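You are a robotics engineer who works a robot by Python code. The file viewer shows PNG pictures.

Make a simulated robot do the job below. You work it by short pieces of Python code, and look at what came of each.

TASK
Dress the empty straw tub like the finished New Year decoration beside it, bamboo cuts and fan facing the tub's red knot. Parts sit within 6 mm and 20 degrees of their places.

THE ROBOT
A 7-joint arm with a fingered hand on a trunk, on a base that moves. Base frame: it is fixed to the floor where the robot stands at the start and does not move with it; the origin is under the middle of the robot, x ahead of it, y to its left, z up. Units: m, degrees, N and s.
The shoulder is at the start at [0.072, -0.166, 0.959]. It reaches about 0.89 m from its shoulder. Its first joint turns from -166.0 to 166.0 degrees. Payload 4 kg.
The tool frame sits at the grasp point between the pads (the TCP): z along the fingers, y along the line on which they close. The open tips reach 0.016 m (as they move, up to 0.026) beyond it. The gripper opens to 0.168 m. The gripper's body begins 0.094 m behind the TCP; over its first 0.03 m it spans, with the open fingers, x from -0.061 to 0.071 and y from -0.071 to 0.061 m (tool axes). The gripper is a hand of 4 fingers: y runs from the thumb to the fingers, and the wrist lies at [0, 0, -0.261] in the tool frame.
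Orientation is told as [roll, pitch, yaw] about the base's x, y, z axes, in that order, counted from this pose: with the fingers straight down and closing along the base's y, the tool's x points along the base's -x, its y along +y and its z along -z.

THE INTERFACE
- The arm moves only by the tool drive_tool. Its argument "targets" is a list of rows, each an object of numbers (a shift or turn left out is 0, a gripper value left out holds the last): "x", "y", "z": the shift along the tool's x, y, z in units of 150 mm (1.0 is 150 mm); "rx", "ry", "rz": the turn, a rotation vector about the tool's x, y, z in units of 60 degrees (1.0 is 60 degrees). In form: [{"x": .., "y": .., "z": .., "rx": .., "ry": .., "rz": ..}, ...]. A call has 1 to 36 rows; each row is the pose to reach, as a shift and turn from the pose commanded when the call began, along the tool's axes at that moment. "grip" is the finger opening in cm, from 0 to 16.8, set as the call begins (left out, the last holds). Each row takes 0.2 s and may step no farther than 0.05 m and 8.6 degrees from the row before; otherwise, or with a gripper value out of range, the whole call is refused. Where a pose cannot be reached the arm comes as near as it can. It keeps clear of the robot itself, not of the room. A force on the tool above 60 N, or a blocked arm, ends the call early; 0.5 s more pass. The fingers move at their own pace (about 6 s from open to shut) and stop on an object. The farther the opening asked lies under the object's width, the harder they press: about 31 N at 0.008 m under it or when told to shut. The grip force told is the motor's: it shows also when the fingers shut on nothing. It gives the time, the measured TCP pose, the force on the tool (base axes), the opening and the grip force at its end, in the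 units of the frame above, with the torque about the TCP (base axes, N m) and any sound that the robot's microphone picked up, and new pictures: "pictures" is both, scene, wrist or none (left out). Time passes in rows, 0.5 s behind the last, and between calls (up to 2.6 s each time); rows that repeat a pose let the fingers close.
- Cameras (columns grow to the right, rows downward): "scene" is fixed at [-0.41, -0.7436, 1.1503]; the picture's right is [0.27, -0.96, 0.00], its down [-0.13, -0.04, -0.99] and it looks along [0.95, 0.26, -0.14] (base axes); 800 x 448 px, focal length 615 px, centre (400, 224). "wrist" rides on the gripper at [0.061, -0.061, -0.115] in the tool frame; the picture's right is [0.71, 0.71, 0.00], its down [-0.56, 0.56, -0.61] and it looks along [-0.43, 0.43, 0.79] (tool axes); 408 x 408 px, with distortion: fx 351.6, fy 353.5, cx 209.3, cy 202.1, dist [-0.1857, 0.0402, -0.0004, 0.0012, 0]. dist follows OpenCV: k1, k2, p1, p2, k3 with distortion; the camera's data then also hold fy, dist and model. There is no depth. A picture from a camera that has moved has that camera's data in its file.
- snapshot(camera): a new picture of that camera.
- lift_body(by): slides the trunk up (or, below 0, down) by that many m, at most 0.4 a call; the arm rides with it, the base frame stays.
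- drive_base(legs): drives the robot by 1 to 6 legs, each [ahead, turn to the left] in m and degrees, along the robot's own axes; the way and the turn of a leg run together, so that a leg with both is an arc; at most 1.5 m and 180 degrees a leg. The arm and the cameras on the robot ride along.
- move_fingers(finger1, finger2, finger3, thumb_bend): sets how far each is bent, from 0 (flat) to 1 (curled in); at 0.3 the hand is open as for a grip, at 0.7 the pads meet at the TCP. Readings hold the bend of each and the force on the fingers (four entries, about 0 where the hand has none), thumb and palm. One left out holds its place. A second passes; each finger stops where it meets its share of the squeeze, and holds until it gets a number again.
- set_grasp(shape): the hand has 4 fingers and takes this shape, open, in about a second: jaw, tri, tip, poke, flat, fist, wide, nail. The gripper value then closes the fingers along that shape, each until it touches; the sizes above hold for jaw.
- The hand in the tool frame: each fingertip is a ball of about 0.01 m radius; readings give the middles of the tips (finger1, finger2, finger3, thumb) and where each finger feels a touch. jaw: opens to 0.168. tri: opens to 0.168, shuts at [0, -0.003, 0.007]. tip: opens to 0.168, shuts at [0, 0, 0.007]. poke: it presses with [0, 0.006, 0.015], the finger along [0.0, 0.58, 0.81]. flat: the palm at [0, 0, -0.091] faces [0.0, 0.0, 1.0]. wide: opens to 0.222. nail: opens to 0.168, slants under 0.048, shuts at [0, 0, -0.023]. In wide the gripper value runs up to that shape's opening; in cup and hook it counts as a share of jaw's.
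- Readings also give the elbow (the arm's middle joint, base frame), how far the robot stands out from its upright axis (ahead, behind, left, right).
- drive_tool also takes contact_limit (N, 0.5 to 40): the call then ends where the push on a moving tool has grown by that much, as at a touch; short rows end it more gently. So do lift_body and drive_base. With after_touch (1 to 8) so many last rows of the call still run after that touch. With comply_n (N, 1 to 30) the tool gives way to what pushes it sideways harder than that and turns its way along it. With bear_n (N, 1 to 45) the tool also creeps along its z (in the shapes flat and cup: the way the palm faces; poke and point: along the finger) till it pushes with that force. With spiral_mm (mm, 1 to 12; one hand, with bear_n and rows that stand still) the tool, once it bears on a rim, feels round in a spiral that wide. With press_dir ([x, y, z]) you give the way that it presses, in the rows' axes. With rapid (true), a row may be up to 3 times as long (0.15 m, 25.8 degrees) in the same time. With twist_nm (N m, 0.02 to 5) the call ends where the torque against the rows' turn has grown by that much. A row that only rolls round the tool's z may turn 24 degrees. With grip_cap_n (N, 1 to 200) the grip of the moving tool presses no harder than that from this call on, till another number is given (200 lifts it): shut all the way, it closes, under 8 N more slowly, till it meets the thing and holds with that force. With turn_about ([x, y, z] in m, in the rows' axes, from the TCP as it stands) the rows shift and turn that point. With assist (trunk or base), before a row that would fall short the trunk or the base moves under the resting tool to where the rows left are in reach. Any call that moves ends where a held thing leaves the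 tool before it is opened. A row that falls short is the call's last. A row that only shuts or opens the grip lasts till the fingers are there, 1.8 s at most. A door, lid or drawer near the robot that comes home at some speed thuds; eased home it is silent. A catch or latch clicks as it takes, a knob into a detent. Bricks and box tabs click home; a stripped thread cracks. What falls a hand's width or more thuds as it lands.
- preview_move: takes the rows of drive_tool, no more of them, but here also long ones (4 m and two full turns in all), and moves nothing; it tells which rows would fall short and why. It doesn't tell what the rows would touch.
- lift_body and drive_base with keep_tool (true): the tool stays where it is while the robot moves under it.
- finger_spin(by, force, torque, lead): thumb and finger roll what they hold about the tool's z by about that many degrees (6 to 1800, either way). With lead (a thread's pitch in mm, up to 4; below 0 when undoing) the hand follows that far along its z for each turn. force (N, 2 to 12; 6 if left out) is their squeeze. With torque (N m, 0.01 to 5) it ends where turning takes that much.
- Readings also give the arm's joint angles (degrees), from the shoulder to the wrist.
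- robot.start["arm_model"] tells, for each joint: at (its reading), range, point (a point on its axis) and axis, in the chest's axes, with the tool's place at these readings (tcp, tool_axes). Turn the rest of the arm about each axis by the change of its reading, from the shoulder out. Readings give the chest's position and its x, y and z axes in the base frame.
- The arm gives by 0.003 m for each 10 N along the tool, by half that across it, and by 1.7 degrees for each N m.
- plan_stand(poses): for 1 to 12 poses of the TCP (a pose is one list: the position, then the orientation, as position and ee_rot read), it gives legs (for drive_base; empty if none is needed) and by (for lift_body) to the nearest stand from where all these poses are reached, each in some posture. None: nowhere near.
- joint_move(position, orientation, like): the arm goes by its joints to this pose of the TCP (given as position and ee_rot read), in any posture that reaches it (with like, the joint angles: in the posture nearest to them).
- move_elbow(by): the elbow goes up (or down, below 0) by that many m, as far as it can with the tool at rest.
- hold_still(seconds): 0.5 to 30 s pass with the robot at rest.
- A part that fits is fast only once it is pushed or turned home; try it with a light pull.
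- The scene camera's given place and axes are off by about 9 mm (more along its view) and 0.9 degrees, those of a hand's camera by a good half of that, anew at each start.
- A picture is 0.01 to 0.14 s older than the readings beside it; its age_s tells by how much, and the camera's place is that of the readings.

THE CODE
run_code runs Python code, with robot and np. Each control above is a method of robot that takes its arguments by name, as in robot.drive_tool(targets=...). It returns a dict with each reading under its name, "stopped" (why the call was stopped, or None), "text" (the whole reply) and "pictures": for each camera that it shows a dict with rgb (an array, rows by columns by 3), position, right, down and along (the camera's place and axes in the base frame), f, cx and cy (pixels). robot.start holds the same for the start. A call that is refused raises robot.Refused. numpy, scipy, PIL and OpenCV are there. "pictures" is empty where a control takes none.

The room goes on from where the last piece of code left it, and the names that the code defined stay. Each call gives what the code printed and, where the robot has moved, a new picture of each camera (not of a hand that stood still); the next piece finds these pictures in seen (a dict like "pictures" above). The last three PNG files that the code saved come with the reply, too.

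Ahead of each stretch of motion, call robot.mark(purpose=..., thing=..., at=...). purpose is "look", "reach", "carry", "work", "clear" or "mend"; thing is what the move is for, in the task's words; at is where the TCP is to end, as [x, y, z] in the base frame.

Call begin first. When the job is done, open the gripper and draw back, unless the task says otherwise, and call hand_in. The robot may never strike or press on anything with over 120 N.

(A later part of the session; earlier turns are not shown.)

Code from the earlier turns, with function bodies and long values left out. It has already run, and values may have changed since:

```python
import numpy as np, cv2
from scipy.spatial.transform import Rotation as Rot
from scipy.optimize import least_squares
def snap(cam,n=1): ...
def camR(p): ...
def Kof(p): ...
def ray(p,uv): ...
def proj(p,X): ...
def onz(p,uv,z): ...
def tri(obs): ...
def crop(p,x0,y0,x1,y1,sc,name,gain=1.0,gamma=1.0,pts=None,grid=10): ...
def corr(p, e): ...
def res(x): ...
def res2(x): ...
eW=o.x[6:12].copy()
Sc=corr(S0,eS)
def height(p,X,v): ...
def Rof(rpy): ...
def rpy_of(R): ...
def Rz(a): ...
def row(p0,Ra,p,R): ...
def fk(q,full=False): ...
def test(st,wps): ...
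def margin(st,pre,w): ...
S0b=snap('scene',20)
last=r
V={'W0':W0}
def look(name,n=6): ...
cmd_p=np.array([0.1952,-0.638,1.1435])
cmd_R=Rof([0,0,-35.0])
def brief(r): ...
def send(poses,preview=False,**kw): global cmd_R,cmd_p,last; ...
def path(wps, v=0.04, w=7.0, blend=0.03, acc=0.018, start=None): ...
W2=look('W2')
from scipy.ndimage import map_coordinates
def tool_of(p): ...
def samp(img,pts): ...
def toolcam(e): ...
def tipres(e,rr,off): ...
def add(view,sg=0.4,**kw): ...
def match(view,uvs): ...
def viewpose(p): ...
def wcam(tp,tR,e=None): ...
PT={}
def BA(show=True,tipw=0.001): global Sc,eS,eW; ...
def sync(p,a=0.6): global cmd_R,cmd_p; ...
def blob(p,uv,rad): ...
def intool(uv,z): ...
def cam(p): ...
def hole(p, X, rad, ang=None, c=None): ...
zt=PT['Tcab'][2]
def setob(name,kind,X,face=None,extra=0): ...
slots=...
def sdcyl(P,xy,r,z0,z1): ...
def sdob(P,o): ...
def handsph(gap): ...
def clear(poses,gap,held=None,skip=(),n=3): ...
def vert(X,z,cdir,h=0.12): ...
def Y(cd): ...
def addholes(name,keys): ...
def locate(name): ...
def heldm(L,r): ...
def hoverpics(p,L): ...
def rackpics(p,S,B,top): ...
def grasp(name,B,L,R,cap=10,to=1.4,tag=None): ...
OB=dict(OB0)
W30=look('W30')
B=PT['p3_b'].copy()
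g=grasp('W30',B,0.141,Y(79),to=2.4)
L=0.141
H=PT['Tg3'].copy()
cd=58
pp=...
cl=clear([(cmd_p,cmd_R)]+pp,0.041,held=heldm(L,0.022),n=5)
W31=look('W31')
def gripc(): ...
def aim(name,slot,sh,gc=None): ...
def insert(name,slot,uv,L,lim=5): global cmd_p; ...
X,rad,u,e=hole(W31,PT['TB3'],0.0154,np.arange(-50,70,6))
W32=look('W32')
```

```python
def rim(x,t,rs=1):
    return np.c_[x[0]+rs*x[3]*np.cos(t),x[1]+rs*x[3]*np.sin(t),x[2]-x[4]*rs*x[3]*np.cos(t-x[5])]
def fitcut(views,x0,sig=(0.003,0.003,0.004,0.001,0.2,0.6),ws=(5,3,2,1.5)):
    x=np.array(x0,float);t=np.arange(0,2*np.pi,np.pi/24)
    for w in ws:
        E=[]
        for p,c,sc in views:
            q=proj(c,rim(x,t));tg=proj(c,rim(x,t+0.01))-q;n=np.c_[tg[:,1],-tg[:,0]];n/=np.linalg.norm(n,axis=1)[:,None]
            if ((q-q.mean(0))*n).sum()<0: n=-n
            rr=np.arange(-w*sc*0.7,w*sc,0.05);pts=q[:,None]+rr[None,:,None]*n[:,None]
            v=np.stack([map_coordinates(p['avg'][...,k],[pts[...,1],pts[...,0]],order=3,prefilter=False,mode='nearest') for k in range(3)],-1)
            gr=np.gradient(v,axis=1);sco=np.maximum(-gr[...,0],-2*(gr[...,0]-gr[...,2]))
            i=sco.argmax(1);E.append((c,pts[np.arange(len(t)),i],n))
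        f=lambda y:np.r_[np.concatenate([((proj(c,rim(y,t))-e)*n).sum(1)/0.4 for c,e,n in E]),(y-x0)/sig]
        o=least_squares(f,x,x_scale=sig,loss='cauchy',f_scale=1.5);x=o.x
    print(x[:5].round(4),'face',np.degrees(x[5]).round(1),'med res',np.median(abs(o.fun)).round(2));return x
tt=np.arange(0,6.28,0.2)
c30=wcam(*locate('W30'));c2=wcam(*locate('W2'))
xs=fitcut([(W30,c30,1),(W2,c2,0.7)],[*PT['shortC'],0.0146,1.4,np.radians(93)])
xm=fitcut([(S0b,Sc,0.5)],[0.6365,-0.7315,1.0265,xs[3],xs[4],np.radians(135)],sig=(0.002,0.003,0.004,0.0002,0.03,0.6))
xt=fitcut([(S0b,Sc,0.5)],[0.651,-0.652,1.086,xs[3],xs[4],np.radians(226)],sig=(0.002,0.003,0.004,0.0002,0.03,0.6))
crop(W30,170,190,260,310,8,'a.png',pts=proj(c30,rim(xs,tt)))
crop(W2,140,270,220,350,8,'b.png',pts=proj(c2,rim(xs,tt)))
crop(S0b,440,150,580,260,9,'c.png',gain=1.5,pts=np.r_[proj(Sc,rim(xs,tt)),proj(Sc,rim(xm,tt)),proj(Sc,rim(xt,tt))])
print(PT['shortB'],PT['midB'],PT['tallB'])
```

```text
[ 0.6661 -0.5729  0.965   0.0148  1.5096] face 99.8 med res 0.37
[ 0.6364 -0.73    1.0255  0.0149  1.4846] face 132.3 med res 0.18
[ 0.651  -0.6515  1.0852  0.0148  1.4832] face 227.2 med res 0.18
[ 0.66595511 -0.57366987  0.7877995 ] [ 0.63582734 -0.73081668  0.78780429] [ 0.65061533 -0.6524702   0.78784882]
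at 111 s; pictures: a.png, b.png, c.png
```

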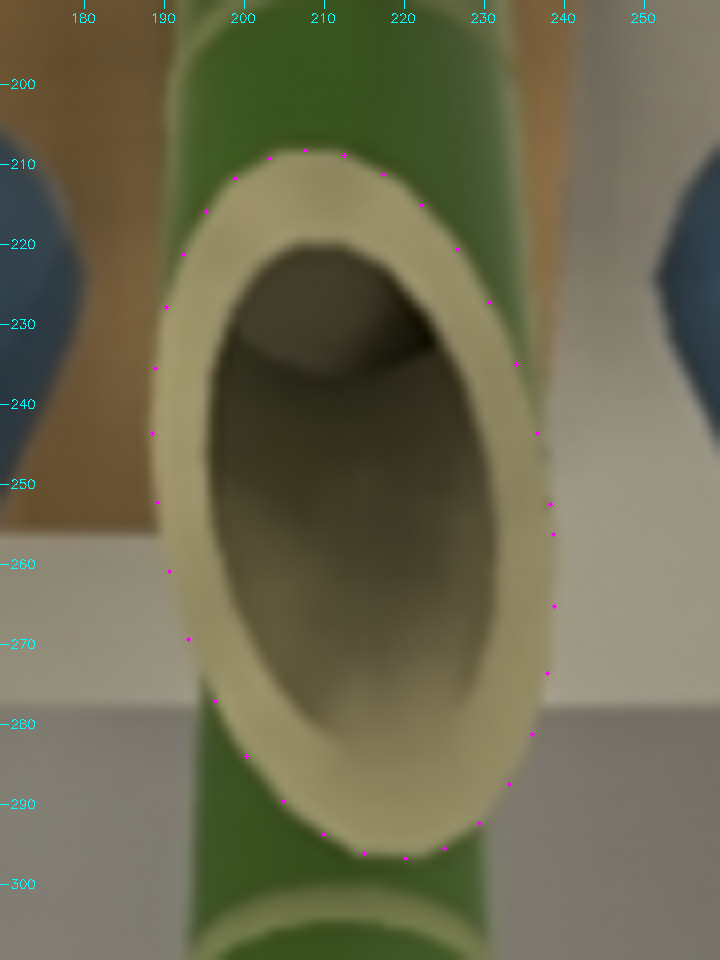

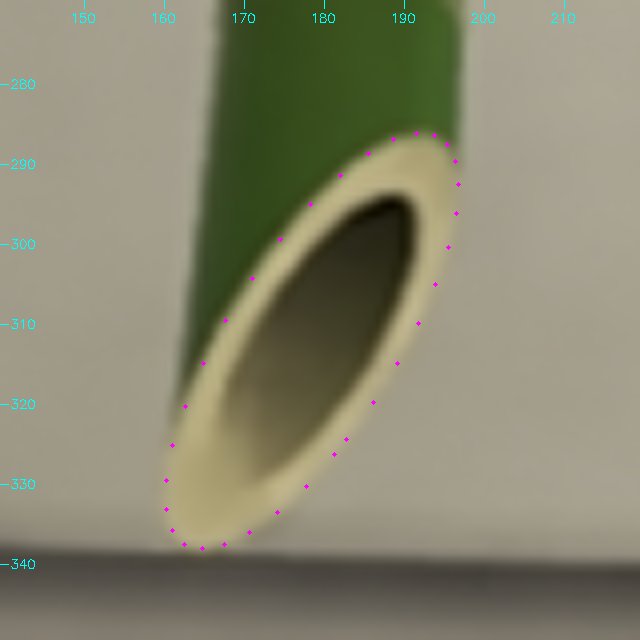

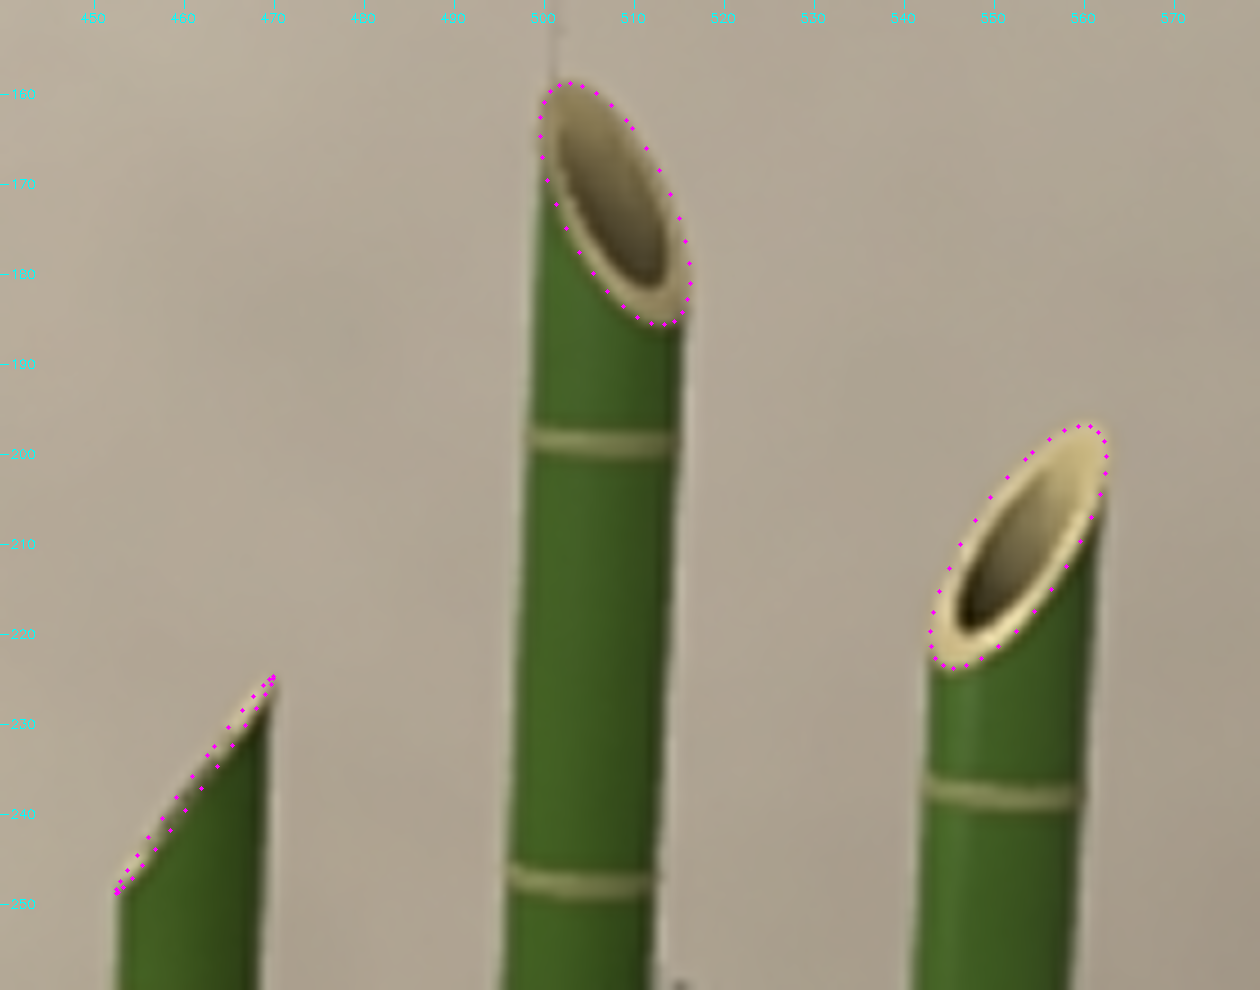

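```python
setob('p3','p',PT['Tg3'])
for k,x in(('short',xs),('mid',xm),('tall',xt)): setob(k,k,PT[k+'B'],np.degrees(x[5]),0.021)
for ct in np.arange(30,95,5):
    print(ct,clear(vert(PT['shortB'],0.944,ct-71.2,0.08),0.044,skip=['short'],n=1),clear(vert(PT['TB1'],zt+0.135,ct,0.08),0.042,skip=['short'],n=3))
```

```text
30 [('tall', -3.0)] [('p1', -0.3), ('fan', 2.3), ('berry', 6.9)]
35 [('tall', 1.9)] [('p1', -0.0), ('fan', 2.3), ('berry', 4.6)]
40 [('tall', 7.1)] [('p1', 1.2), ('fan', 2.3), ('berry', 2.5)]
45 [('tall', 9.5)] [('berry', 0.6), ('fan', 2.3), ('p1', 3.3)]
50 [('tall', 9.9)] [('berry', -0.9), ('fan', 2.3), ('p1', 6.2)]
55 [('tall', 9.8)] [('berry', -2.1), ('fan', 2.4), ('plum', 9.0)]
60 [('tall', 9.5)] [('berry', -2.8), ('fan', 3.0), ('plum', 7.7)]
65 [('tall', 9.9)] [('berry', -3.2), ('fan', 4.0), ('p3', 6.5)]
70 [('tall', 9.8)] [('berry', -3.4), ('p3', 3.5), ('fan', 5.4)]
75 [('tall', 9.5)] [('berry', -3.3), ('p3', 1.2), ('fan', 5.5)]
80 [('tall', 7.5)] [('berry', -3.1), ('p3', -0.2), ('fan', 4.4)]
85 [('tall', 2.2)] [('berry', -2.6), ('p3', -0.7), ('fan', 3.6)]
90 [('tall', -2.7)] [('berry', -1.6), ('p3', -0.1), ('fan', 3.0)]
at 111 s; pictures: none, as the robot has not moved
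```

```python
p0=cmd_p.copy();Rr=cmd_R.copy();B=PT['shortB'].copy();cr=-28.7
pp=path([(p0+[0,0,0.085],Y(58)),((0.825,-0.15,1.075),Y(25)),((0.80,-0.42,1.06),Y(-15)),((B[0],B[1],1.04),Y(cr)),((B[0],B[1],1.015),Y(cr))],blend=[0.035,0.1,0.1,0.02],v=0.045,acc=0.012)
cl=clear([(cmd_p,cmd_R)]+pp,0.054,n=5);print(len(pp),cl,send(pp,preview=True))
assert cl[1][1]>2
robot.mark(purpose='clear',thing='second pine sprig',at=[float(v) for v in p0+[0,0,0.08]])
r=send([(p0,Rr)],grip=5.4)
robot.mark(purpose='reach',thing='short bamboo',at=[float(B[0]),float(B[1]),0.9435])
r=send(pp)
W33=look('W33');S33=snap('scene',6)
crop(W33,0,0,408,408,3,'a.png',grid=20,gain=1.1,pts=proj(cam(W33),np.r_[rim(xs,tt),[PT[k] for k in PT if k.endswith('_b')]]))
```

```text
21 [('p3', 0.7), ('p1', 2.5), ('tall', 9.3), ('short', 19.9), ('plum', 26.7)] every row is in reach
fingertips at the last pose, as now bent (base frame): [[0.673, -0.602, 1.009], [0.637, -0.583, 1.009], [0.657, -0.546, 1.009], [0.692, -0.566, 1.009]]
t 112.4 stop None pos [0.7736, 0.0635, 0.9882] rot [1.0, -0.6, -167.4] F [-0.1, 1.5, 0.1] T [-0.02, -0.01, 0.04] gap 0.0543 gf 0.1 ff [0.0, 0.0, 0.0, 0.0, 0.0, 0.0] 
   tips [[0.0357, 0.0002, 0.007], [0.0004, 0.0356, 0.0075], [-0.0362, 0.0, 0.0056], [-0.0001, -0.0375, 0.0071]] q [-32.2, -42.2, 26.3, 85.6, 1.7, 69.0, 115.1] trunk [-0.589, 0.001]
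   extra {'mean force': [0.01, 0.12, 0.92], "joints allow a turn about the tool's z of": [60.0, -290.0]}
   meas-cmd mm [-0.  -0.1 -0.5] deg [-0.08 -0.15 -0.39]
t 117.0 stop None pos [0.664, -0.5751, 1.0149] rot [-0.1, -0.2, 106.2] F [-0.2, -0.6, -0.4] T [-0.02, -0.03, 0.02] gap 0.0547 gf 0.1 ff [0.0, 0.0, 0.0, 0.1, 0.0, 0.0] 
   tips [[0.0357, 0.0002, 0.007], [0.0004, 0.0356, 0.0075], [-0.0362, 0.0, 0.0056], [-0.0001, -0.0375, 0.0071]] q [18.4, -12.4, 14.6, 97.3, -0.3, 68.2, 123.1] trunk [-0.589, 0.001]
   extra {"joints allow a turn about the tool's z of": [50.0, -300.0]}
   meas-cmd mm [-2.  -1.4 -0.1] deg [ 0.22 -0.04 -0.1 ]
at 117 s; pictures: scene, wrist, a.png
```

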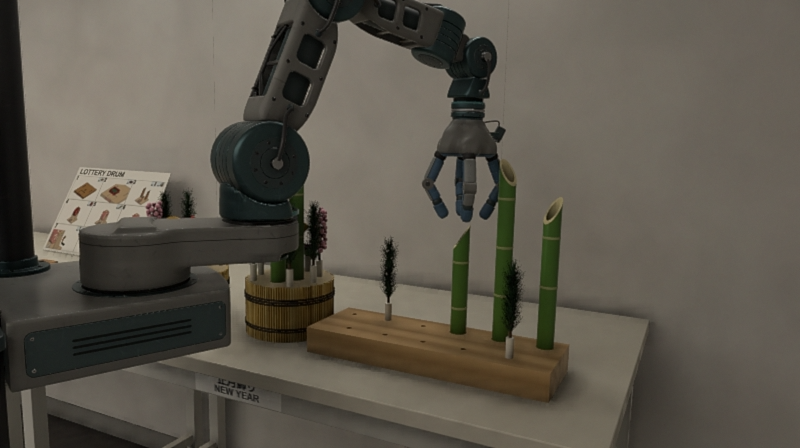

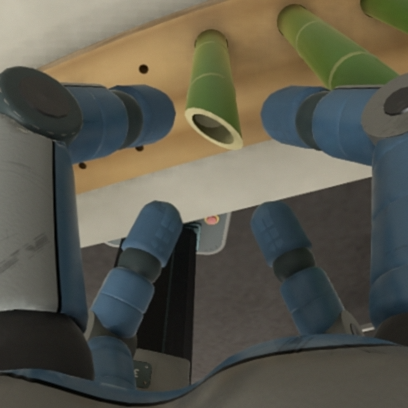

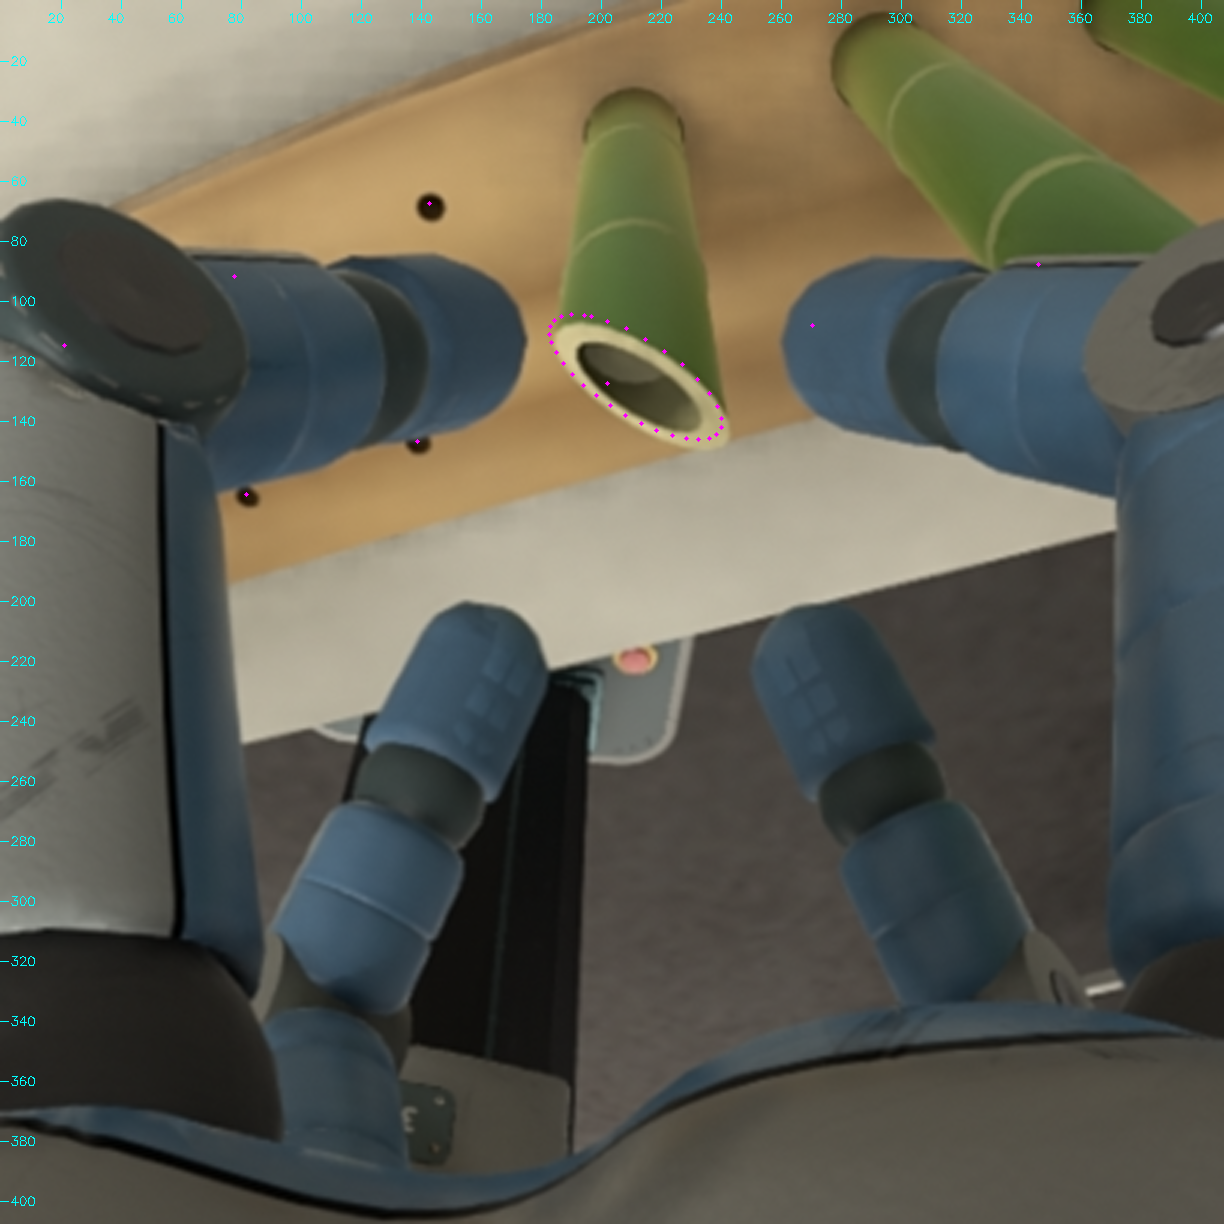

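```python
def rackholes(name,keys):
    for k in keys:
        if k+'_h' not in PT: PT[k+'_h']=PT[k+'_b']*[1,1,0]+[0,0,PT['cab_h'][2]]
        X,rad,u,e=hole(V[name],PT[k+'_h'],0.0047);print(k,((X-PT[k+'_h'])*1e3).round(1),round(e*1e3,2))
        if e<0.00015: add(name,0.25,**{k+'_h':u})
rackholes('W33',['p3','cab'])
for k,ang in[('shortB',np.arange(-115,60,7)),('tallB',np.arange(-60,110,7))]:
    X,rad,u,e=hole(W33,PT[k],0.0161,ang);print(k,(X-PT[k]).round(4),rad,u,e);add('W33',0.3,**{k:u})
import io,contextlib
def qBA():
    b=io.StringIO()
    with contextlib.redirect_stdout(b): BA(show=False)
    print(b.getvalue().split('\n')[0])
qBA();B=PT['shortB'].copy()
xs2=fitcut([(W33,wcam(*locate('W33')),1),(W30,wcam(*locate('W30')),1)],xs);print(B)
tp,tR=locate('W33');print(((tp-cmd_p)*1e3).round(1))
g=np.r_[B[:2]-0.85*(tp-cmd_p)[:2],0.9435]
r=send(path([(g,Y(cr))],v=0.022,acc=0.01),grip=4.4)
W33a=look('W33a')
r=send([(g,Y(cr))]*2,grip=1.6,grip_cap_n=16)
W33b=look('W33b');S=snap('scene',6)
def ring(z,r=0.0148,c=(0,0)): return np.c_[c[0]+r*np.cos(tt),c[1]+r*np.sin(tt),np.full(len(tt),z)]
crop(W33b,130,20,300,280,5,'a.png',grid=20,gain=1.3,pts=proj(toolcam(eW),ring(0.9435-0.7878,0.0161)))
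crop(S,410,130,530,350,6,'b.png',gain=1.6,gamma=0.8)
```

```text
p3 [-1.5  0.4  0. ] 0.03
cab [-2.   0.7  0. ] 0.25
shortB [-0.0015  0.001   0.    ] 0.016172442277833043 [210.85174952  46.04534644] 8.930787451951958e-05
tallB [-0.0011  0.0008  0.    ] 0.01615680368739917 [293.53582177  21.30687907] 7.497624014568376e-05
cost 88.91485636305521 n 712 eS [-0.57  0.33 -1.35] [ 4.4  0.9 -6.5] eW [-0.07 -0.13 -0.15] [-2.9  4.2  3.7] [ 0.00992498 -0.0004655 ]
[ 0.6658 -0.5731  0.9649  0.0149  1.5053] face 98.9 med res 0.82
[ 0.66540303 -0.57333867  0.78821746]
[-1.3 -2.8  1.6]
t 118.5 stop None pos [0.6656, -0.5705, 0.9437] rot [0.0, -0.2, 106.2] F [0.0, -0.3, -0.9] T [0.01, 0.02, -0.01] gap 0.0438 gf 0.1 ff [0.0, 0.0, 0.0, 0.1, 0.0, 0.1] 
   tips [[0.0325, 0.0001, 0.0065], [-0.0001, 0.031, 0.0063], [-0.0317, 0.0002, 0.0071], [0.0002, -0.0321, 0.007]] q [17.9, -12.3, 19.9, 105.2, -0.1, 55.0, 123.4] trunk [-0.589, 0.001]
   extra {"joints allow a turn about the tool's z of": [50.0, -300.0]}
   meas-cmd mm [-0.9  0.5  0.2] deg [ 0.19  0.06 -0.1 ]
t 119.5 stop None pos [0.6653, -0.5706, 0.9436] rot [0.0, -0.1, 106.2] F [-0.4, -0.7, 0.0] T [-0.03, 0.05, -0.03] gap 0.027 gf 16.1 ff [15.1, 15.3, 14.3, 0.0, 14.6, 0.1] 
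   tips [[0.0217, -0.0002, 0.0064], [0.0005, 0.0229, 0.0062], [-0.0207, 0.0, 0.0056], [-0.0002, -0.0213, 0.0059]] q [17.9, -12.4, 19.8, 105.4, -0.1, 54.8, 123.4] trunk [-0.589, 0.001]
   extra {'mean force': [-0.17, -0.04, 0.26], 'touch': [[0.0152, 0.0002, 0.006], [0.0002, 0.0152, 0.0056], [-0.0145, 0.0, 0.0057], [0.0003, -0.015, 0.0062]], "joints allow a turn about the tool's z of": [50.0, -300.0]}
   meas-cmd mm [-1.2  0.4  0.1] deg [ 0.1   0.03 -0.1 ]
at 120 s; pictures: scene, wrist, a.png, b.png
```

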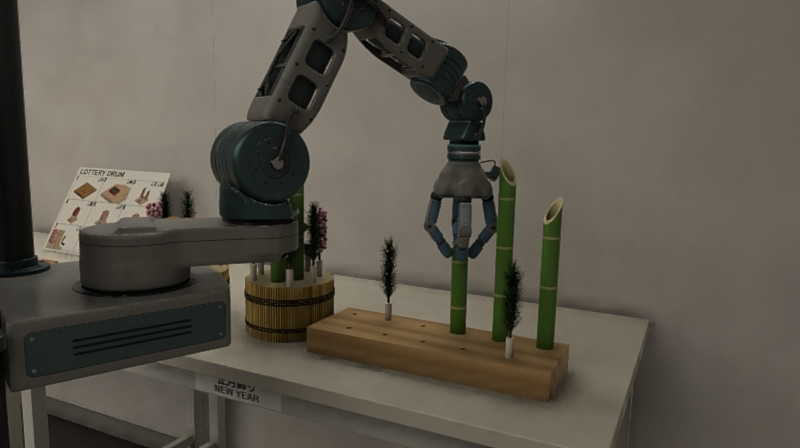

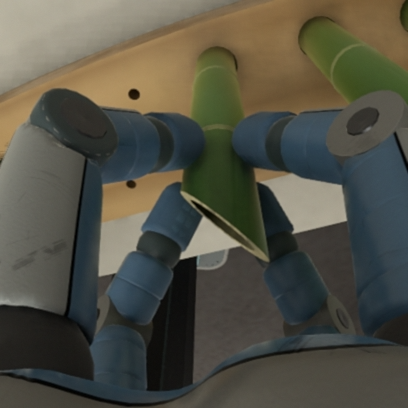

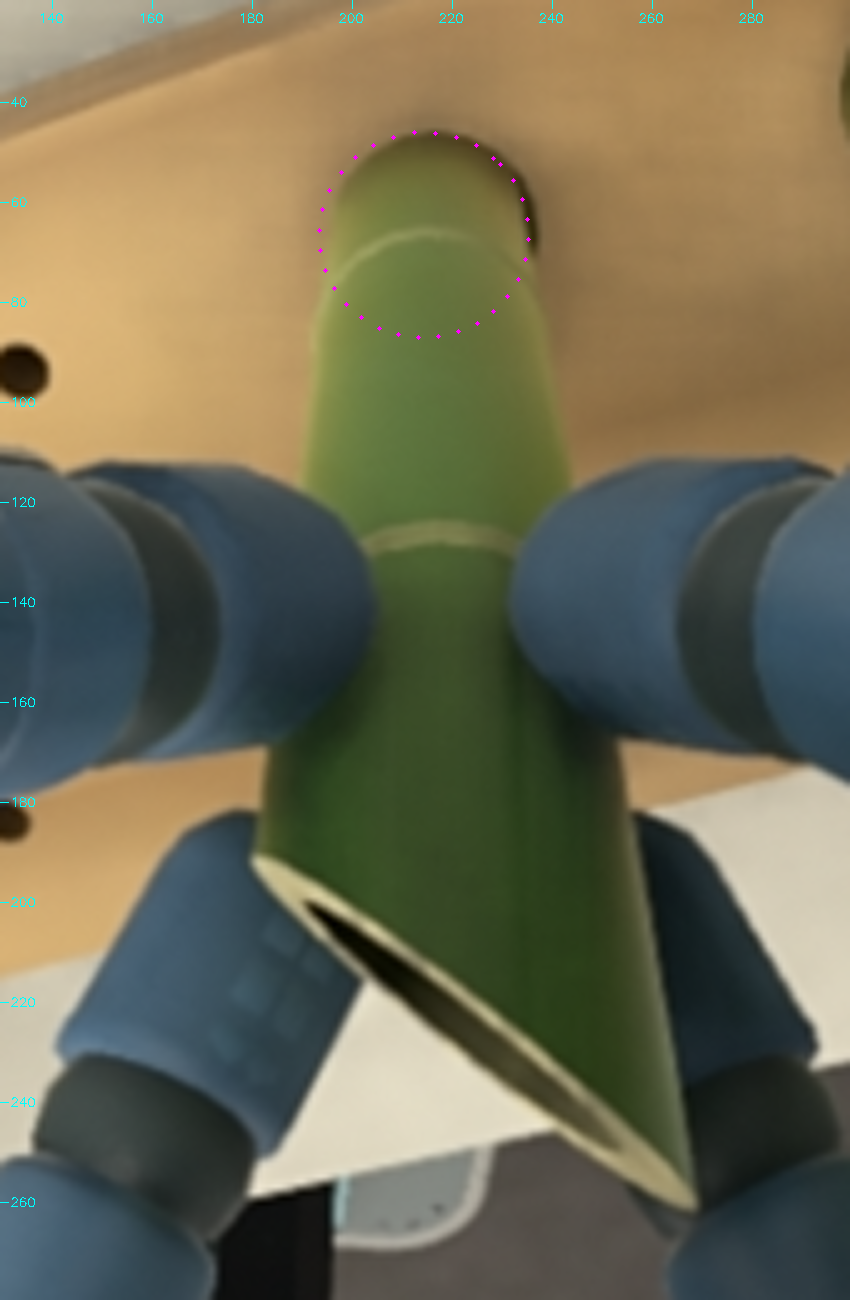

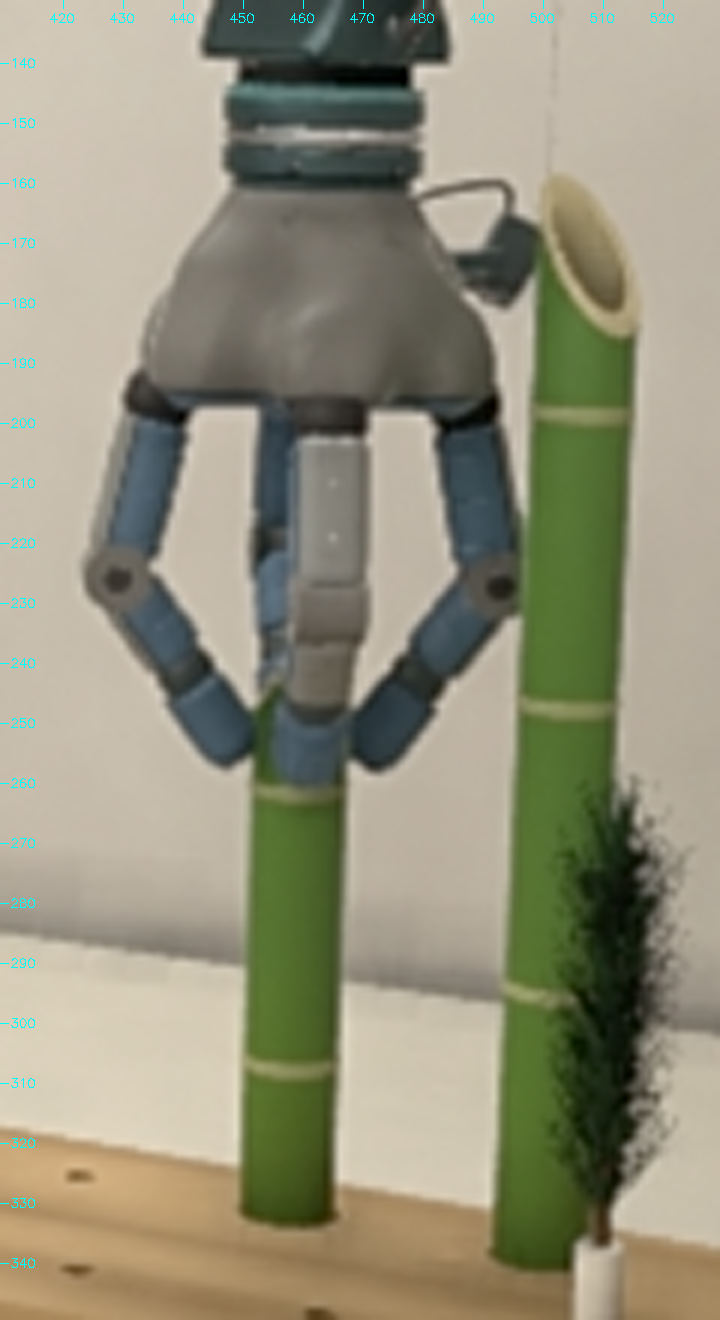

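```python
OB.pop('short');H=PT['TB1'].copy()
robot.mark(purpose='carry',thing='short bamboo to its hole, cut toward the knot',at=[float(H[0]),float(H[1]),float(zt+0.135)])
r=send(path([(g+[0,0,0.075],Y(cr))],v=0.022,acc=0.009))
W34=look('W34',10);S34=snap('scene',12)
crop(W34,165,10,265,130,10,'a.png',grid=10,gain=1.2)
crop(S34,430,270,490,345,15,'b.png',gain=1.6,gamma=0.8)
```

```text
t 121.1 stop None pos [0.6667, -0.5713, 1.0182] rot [-0.1, -0.1, 106.2] F [0.3, 0.8, 0.0] T [0.03, 0.04, -0.01] gap 0.0271 gf 15.6 ff [15.0, 15.5, 14.3, 0.0, 14.6, 0.0] 
   tips [[0.0217, -0.0002, 0.0064], [0.0005, 0.0229, 0.0062], [-0.0207, 0.0, 0.0056], [-0.0002, -0.0213, 0.0059]] q [16.9, -10.9, 13.8, 97.7, -0.2, 68.4, 123.0] trunk [-0.589, 0.001]
   extra {'touch': [[0.0145, -0.0002, 0.0061], [0.0006, 0.0147, 0.0058], [-0.015, 0.0001, 0.0065], [0.0007, -0.0154, 0.006]], "joints allow a turn about the tool's z of": [50.0, -300.0]}
   meas-cmd mm [ 0.2 -0.3 -0.3] deg [ 0.12 -0.07 -0.1 ]
at 121 s; pictures: scene, wrist, a.png, b.png
```

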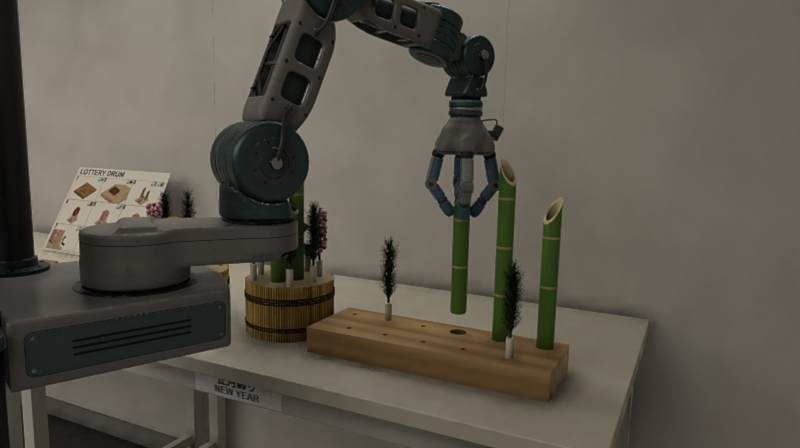

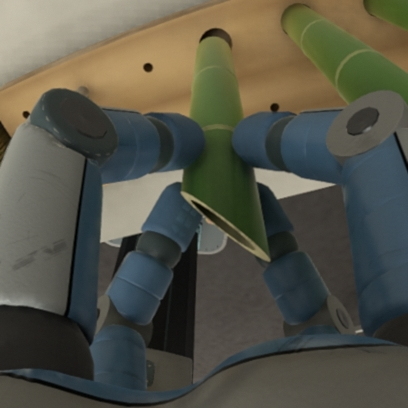

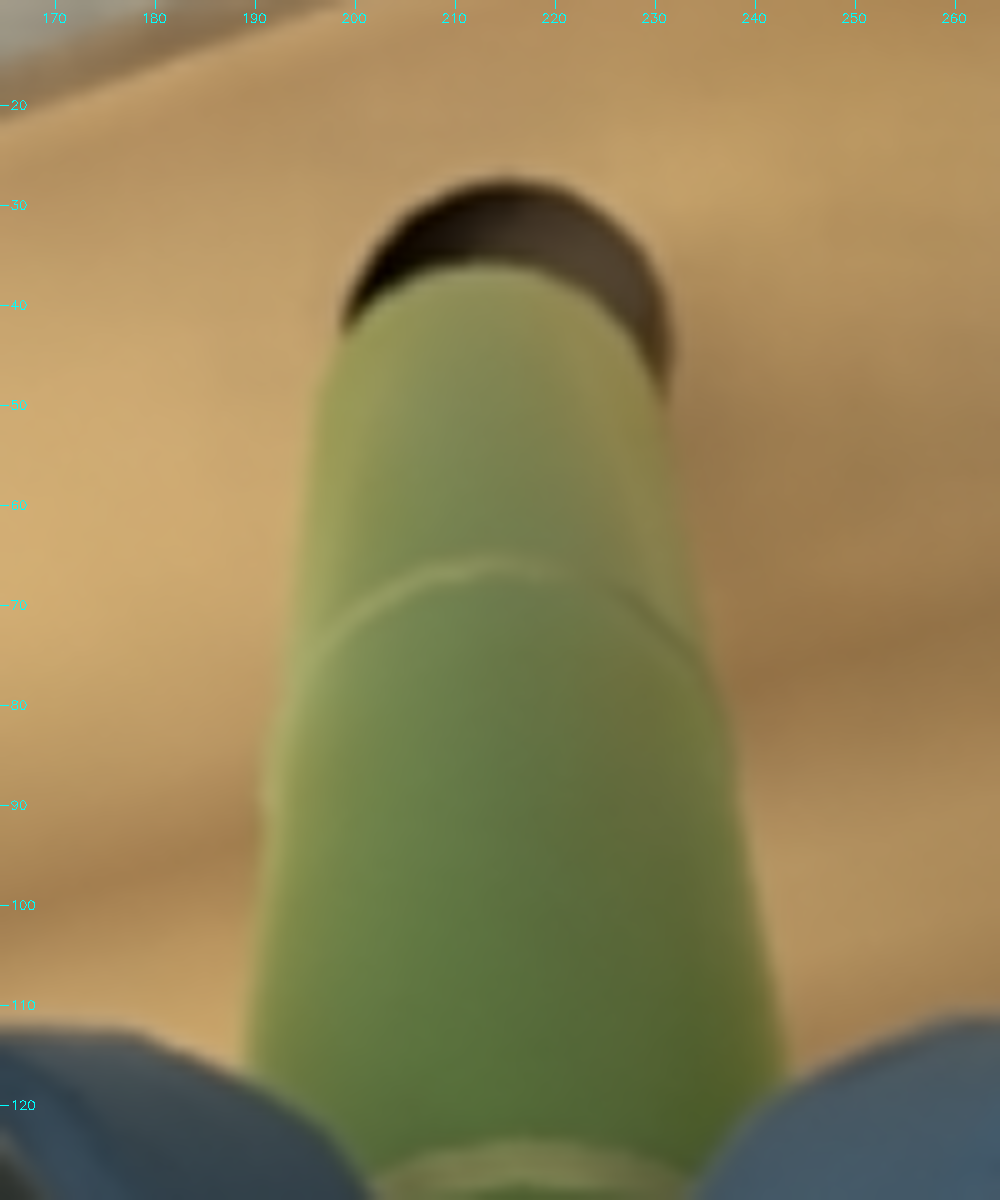

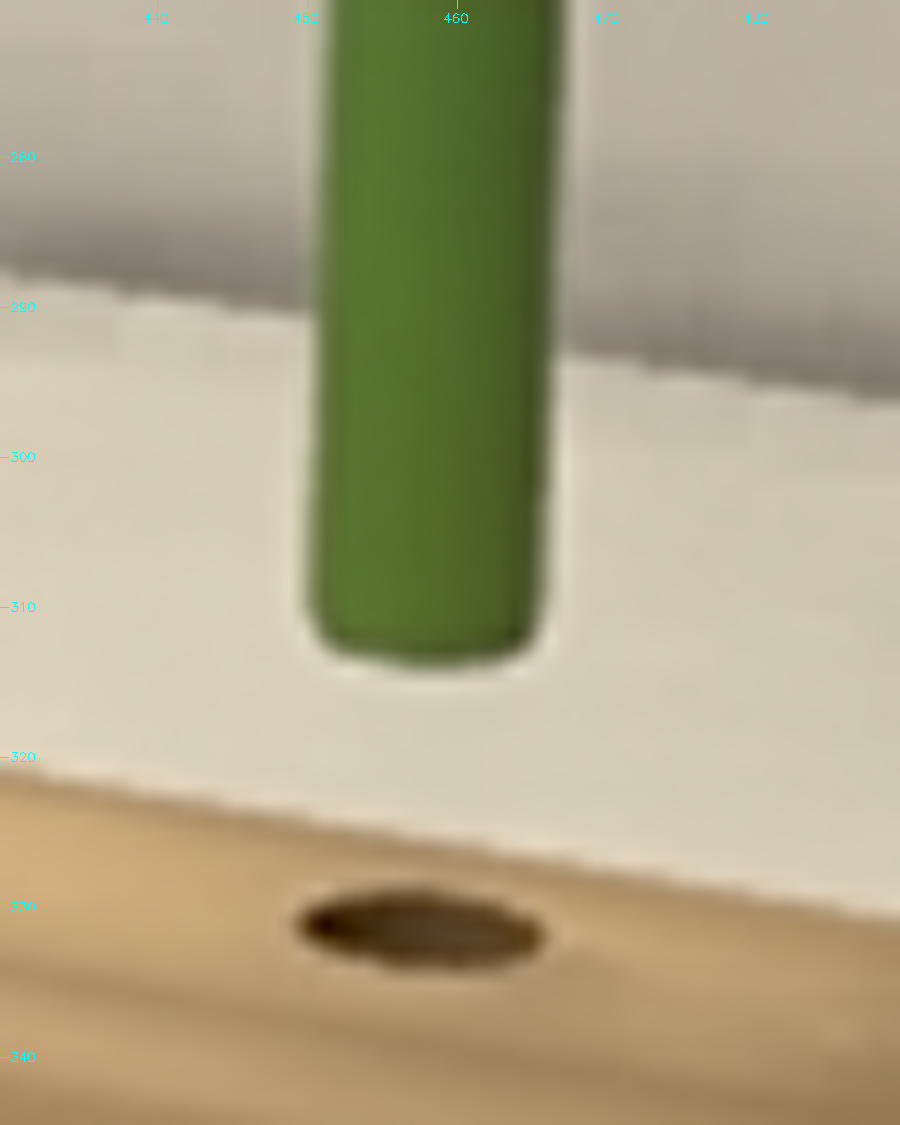

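```python
def foot(p,z,r=0.0146,c0=(0,0)):
    c=toolcam(eW);a=p['avg'];x=np.array([*c0,r]);an=np.radians(np.arange(-45-84,-45+85,4))
    for w in(0.005,0.002,0.0012):
        rr=np.arange(x[2]-w,x[2]+w,0.00004);E=[]
        for t in an:
            P=np.r_[x[:2],z]+rr[:,None]*[np.cos(t),np.sin(t),0];q=proj(c,P)
            v=np.stack([map_coordinates(a[...,k],[q[:,1],q[:,0]],order=3,mode='nearest',prefilter=False) for k in range(3)],1)
            if w>0.003: sc=np.gradient((v[:,0]-v[:,1])/(v.sum(1)+60))
            else: sc=np.linalg.norm(np.gradient(v,axis=0),axis=1)
            E.append(P[np.argmax(sc)])
        E=np.array(E)
        o=least_squares(lambda y:np.r_[np.linalg.norm(E[:,:2]-y[:2],axis=1)-y[2],(y[2]-r)*2],x,loss='cauchy',f_scale=0.0003,x_scale=0.001);x=o.x
    print('foot',(x*1e3).round(2),'res',(np.median(abs(o.fun))*1e3).round(2))
    return np.r_[x[:2],z],proj(c,E)
sh,E=foot(W34,0.190)
rackholes('W34',['p3']);X,rad,u,e=hole(W34,PT['shortB'],0.0161,np.arange(-120,45,7));add('W34',0.3,shortB=u)
tp,tR=locate('W34');print(tp,'scene check',proj(Sc,tp+tR@(sh+[0,0,0.004])),proj(Sc,PT['shortB']))
L=0.194;ct=42.5
pp=path([((0.72,-0.52,1.06),Y(cr)),((0.82,-0.38,1.11),Y(-15)),((0.822,-0.13,1.125),Y(25)),((H[0],H[1],1.11),Y(ct)),((H[0],H[1],zt+L+0.025),Y(ct))],blend=[0.04,0.08,0.08,0.025],v=0.04,acc=0.01)
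cl=clear([(cmd_p,cmd_R)]+pp,0.03,held=[(-0.03,L-0.004,0.0148)],n=6);print(len(pp),cl,send(pp,preview=True))
assert cl[0][1]>2
r=send(pp)
W35=look('W35',10)
sh,E=foot(W35,0.190)
crop(W35,0,0,408,408,3,'a.png',grid=20,gain=1.1,pts=proj(cam(W35),[PT[k] for k in slots]))
crop(W35,165,10,265,110,11,'b.png',grid=10,gain=1.2,pts=E)
```

```text
foot [ 0.74 -1.76 14.65] res 0.11
p3 [1. 1. 0.] 0.03
[ 0.66620784 -0.57207818  1.0196987 ] scene check [458.16750127 311.4593132 ] [457.65456401 331.6589322 ]
22 [('tall', 13.1), ('fan', 13.8), ('tub', 16.2), ('MTcab', 16.8), ('berry', 17.0), ('MTh1', 29.5)] every row is in reach
fingertips at the last pose, as now bent (base frame): [[0.732, 0.006, 1.062], [0.709, -0.015, 1.062], [0.689, 0.007, 1.062], [0.711, 0.028, 1.062]]
t 126.0 stop None pos [0.7109, 0.007, 1.0665] rot [0.1, -0.3, 177.3] F [0.6, -0.4, -0.3] T [0.0, 0.02, -0.01] gap 0.027 gf 16.4 ff [15.1, 15.2, 14.4, 0.0, 13.8, 0.1] 
   tips [[0.021, -0.0003, 0.0062], [0.0005, 0.0229, 0.0062], [-0.0207, 0.0, 0.0056], [-0.0002, -0.0213, 0.0059]] q [-29.4, -44.5, 5.1, 98.8, -0.3, 76.4, 131.9] trunk [-0.589, 0.001]
   extra {'touch': [[0.0147, -0.0001, 0.0062], [-0.0002, 0.0145, 0.0055], [-0.0149, -0.0006, 0.0062], [-0.0003, -0.0149, 0.0059]], "joints allow a turn about the tool's z of": [40.0, -310.0]}
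   meas-cmd mm [ 1.  -0.1 -1.7] deg [-0.09  0.3  -0.2 ]
foot [ 0.91 -1.7  14.72] res 0.08
at 126 s; pictures: scene, wrist, a.png, b.png
```

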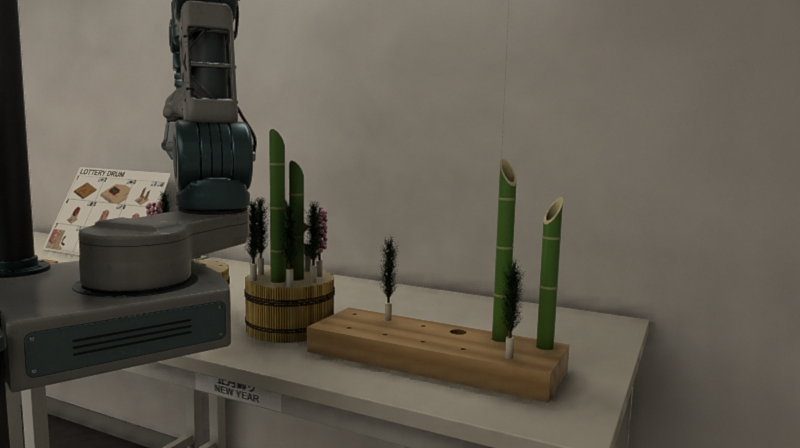

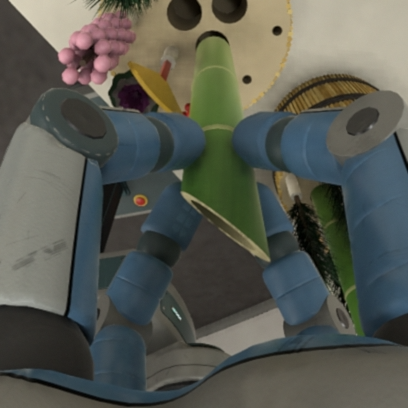

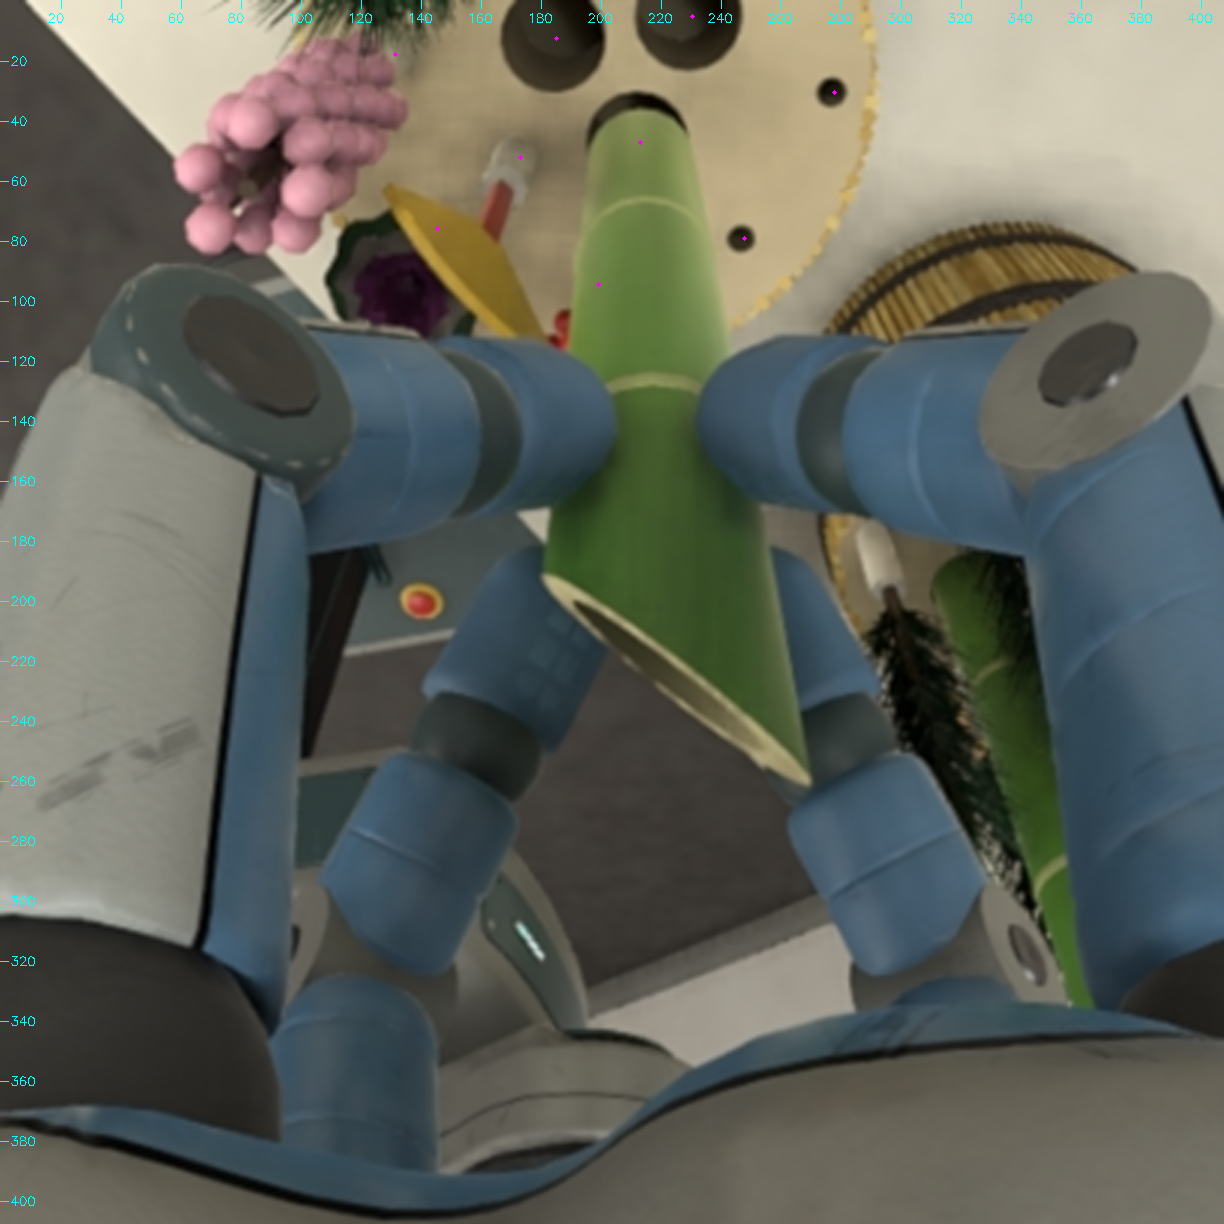

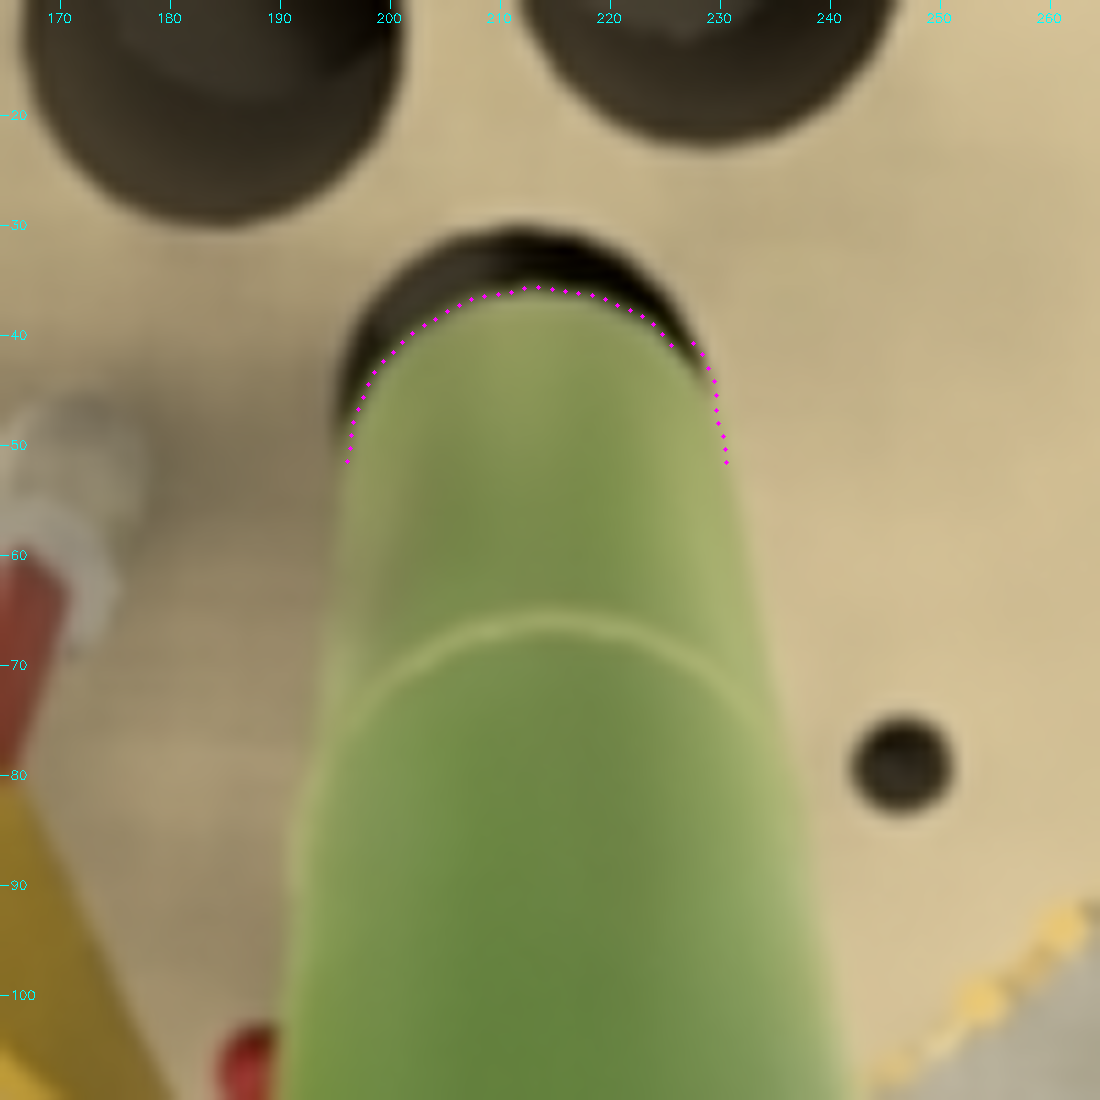

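```python
L=0.195
addholes('W35',['Th2','Th3'])
def addarc(name,k,cdir,half=60):
    X,rad,u,e=hole(V[name],PT[k],0.0154,np.arange(cdir-half,cdir+half+1,5));print(k,((X-PT[k])*1e3).round(1),round(rad*1e3,2),round(e*1e3,2));add(name,0.25,**{k:u})
addarc('W35','TB1',ct+5,50)
sh,E=foot(W35,0.191)
t,R=aim('W35','TB1',sh)
r=send([(np.r_[t[:2],z],R) for z in np.linspace(t[2],zt+L+0.006,4)[1:]])
W36=look('W36',10);addholes('W36',['Th2','Th3'])
tp,tR=locate('W36');X=tp+tR@sh;print('foot-hole',((X-PT['TB1'])*1e3).round(1))
crop(W36,165,10,265,110,11,'b.png',grid=10,gain=1.2,pts=proj(wcam(tp,tR),ring(zt,0.0154,X[:2])))
```

```text
Th2 [-0.9  0.7  0. ] 4.25 0.03
Th3 [-0.6  0.6  0. ] 4.26 0.03
TB1 [-0.9  0.9  0. ] 15.4 0.04
foot [ 0.74 -1.53 14.75] res 0.09
tp-cmd [ 2.1 -0.8 -0.2] gc [0.  0.3 6. ] sh [  0.7  -1.5 191. ] tilt [-0.39 -0.07 -0.  ] d [ -2.1   1.1 -27.3]
t 126.9 stop None pos [0.7085, 0.0087, 1.0496] rot [0.5, -0.1, 177.2] F [0.9, 0.0, -0.9] T [-0.03, 0.01, 0.02] gap 0.027 gf 15.9 ff [15.2, 15.2, 14.5, 0.0, 13.9, 0.0] 
   tips [[0.021, -0.0003, 0.0062], [0.0005, 0.0229, 0.0062], [-0.0207, 0.0, 0.0056], [-0.0002, -0.0213, 0.0059]] q [-29.4, -45.5, 5.6, 101.8, 1.3, 73.0, 131.5] trunk [-0.589, 0.001]
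   extra {'touch': [[0.0151, -0.0001, 0.0056], [-0.0002, 0.0153, 0.006], [-0.0145, 0.0001, 0.0067], [-0.0001, -0.0143, 0.0062]], "joints allow a turn about the tool's z of": [40.0, -310.0]}
   meas-cmd mm [ 0.7  0.4 -0.6] deg [-0.1   0.19 -0.3 ]
Th2 [0.3 1.4 0. ] 4.27 0.03
Th3 [0.6 1.4 0. ] 4.22 0.03
foot-hole [-0.3  0.   9.5]
at 127 s; pictures: scene, wrist, b.png
```

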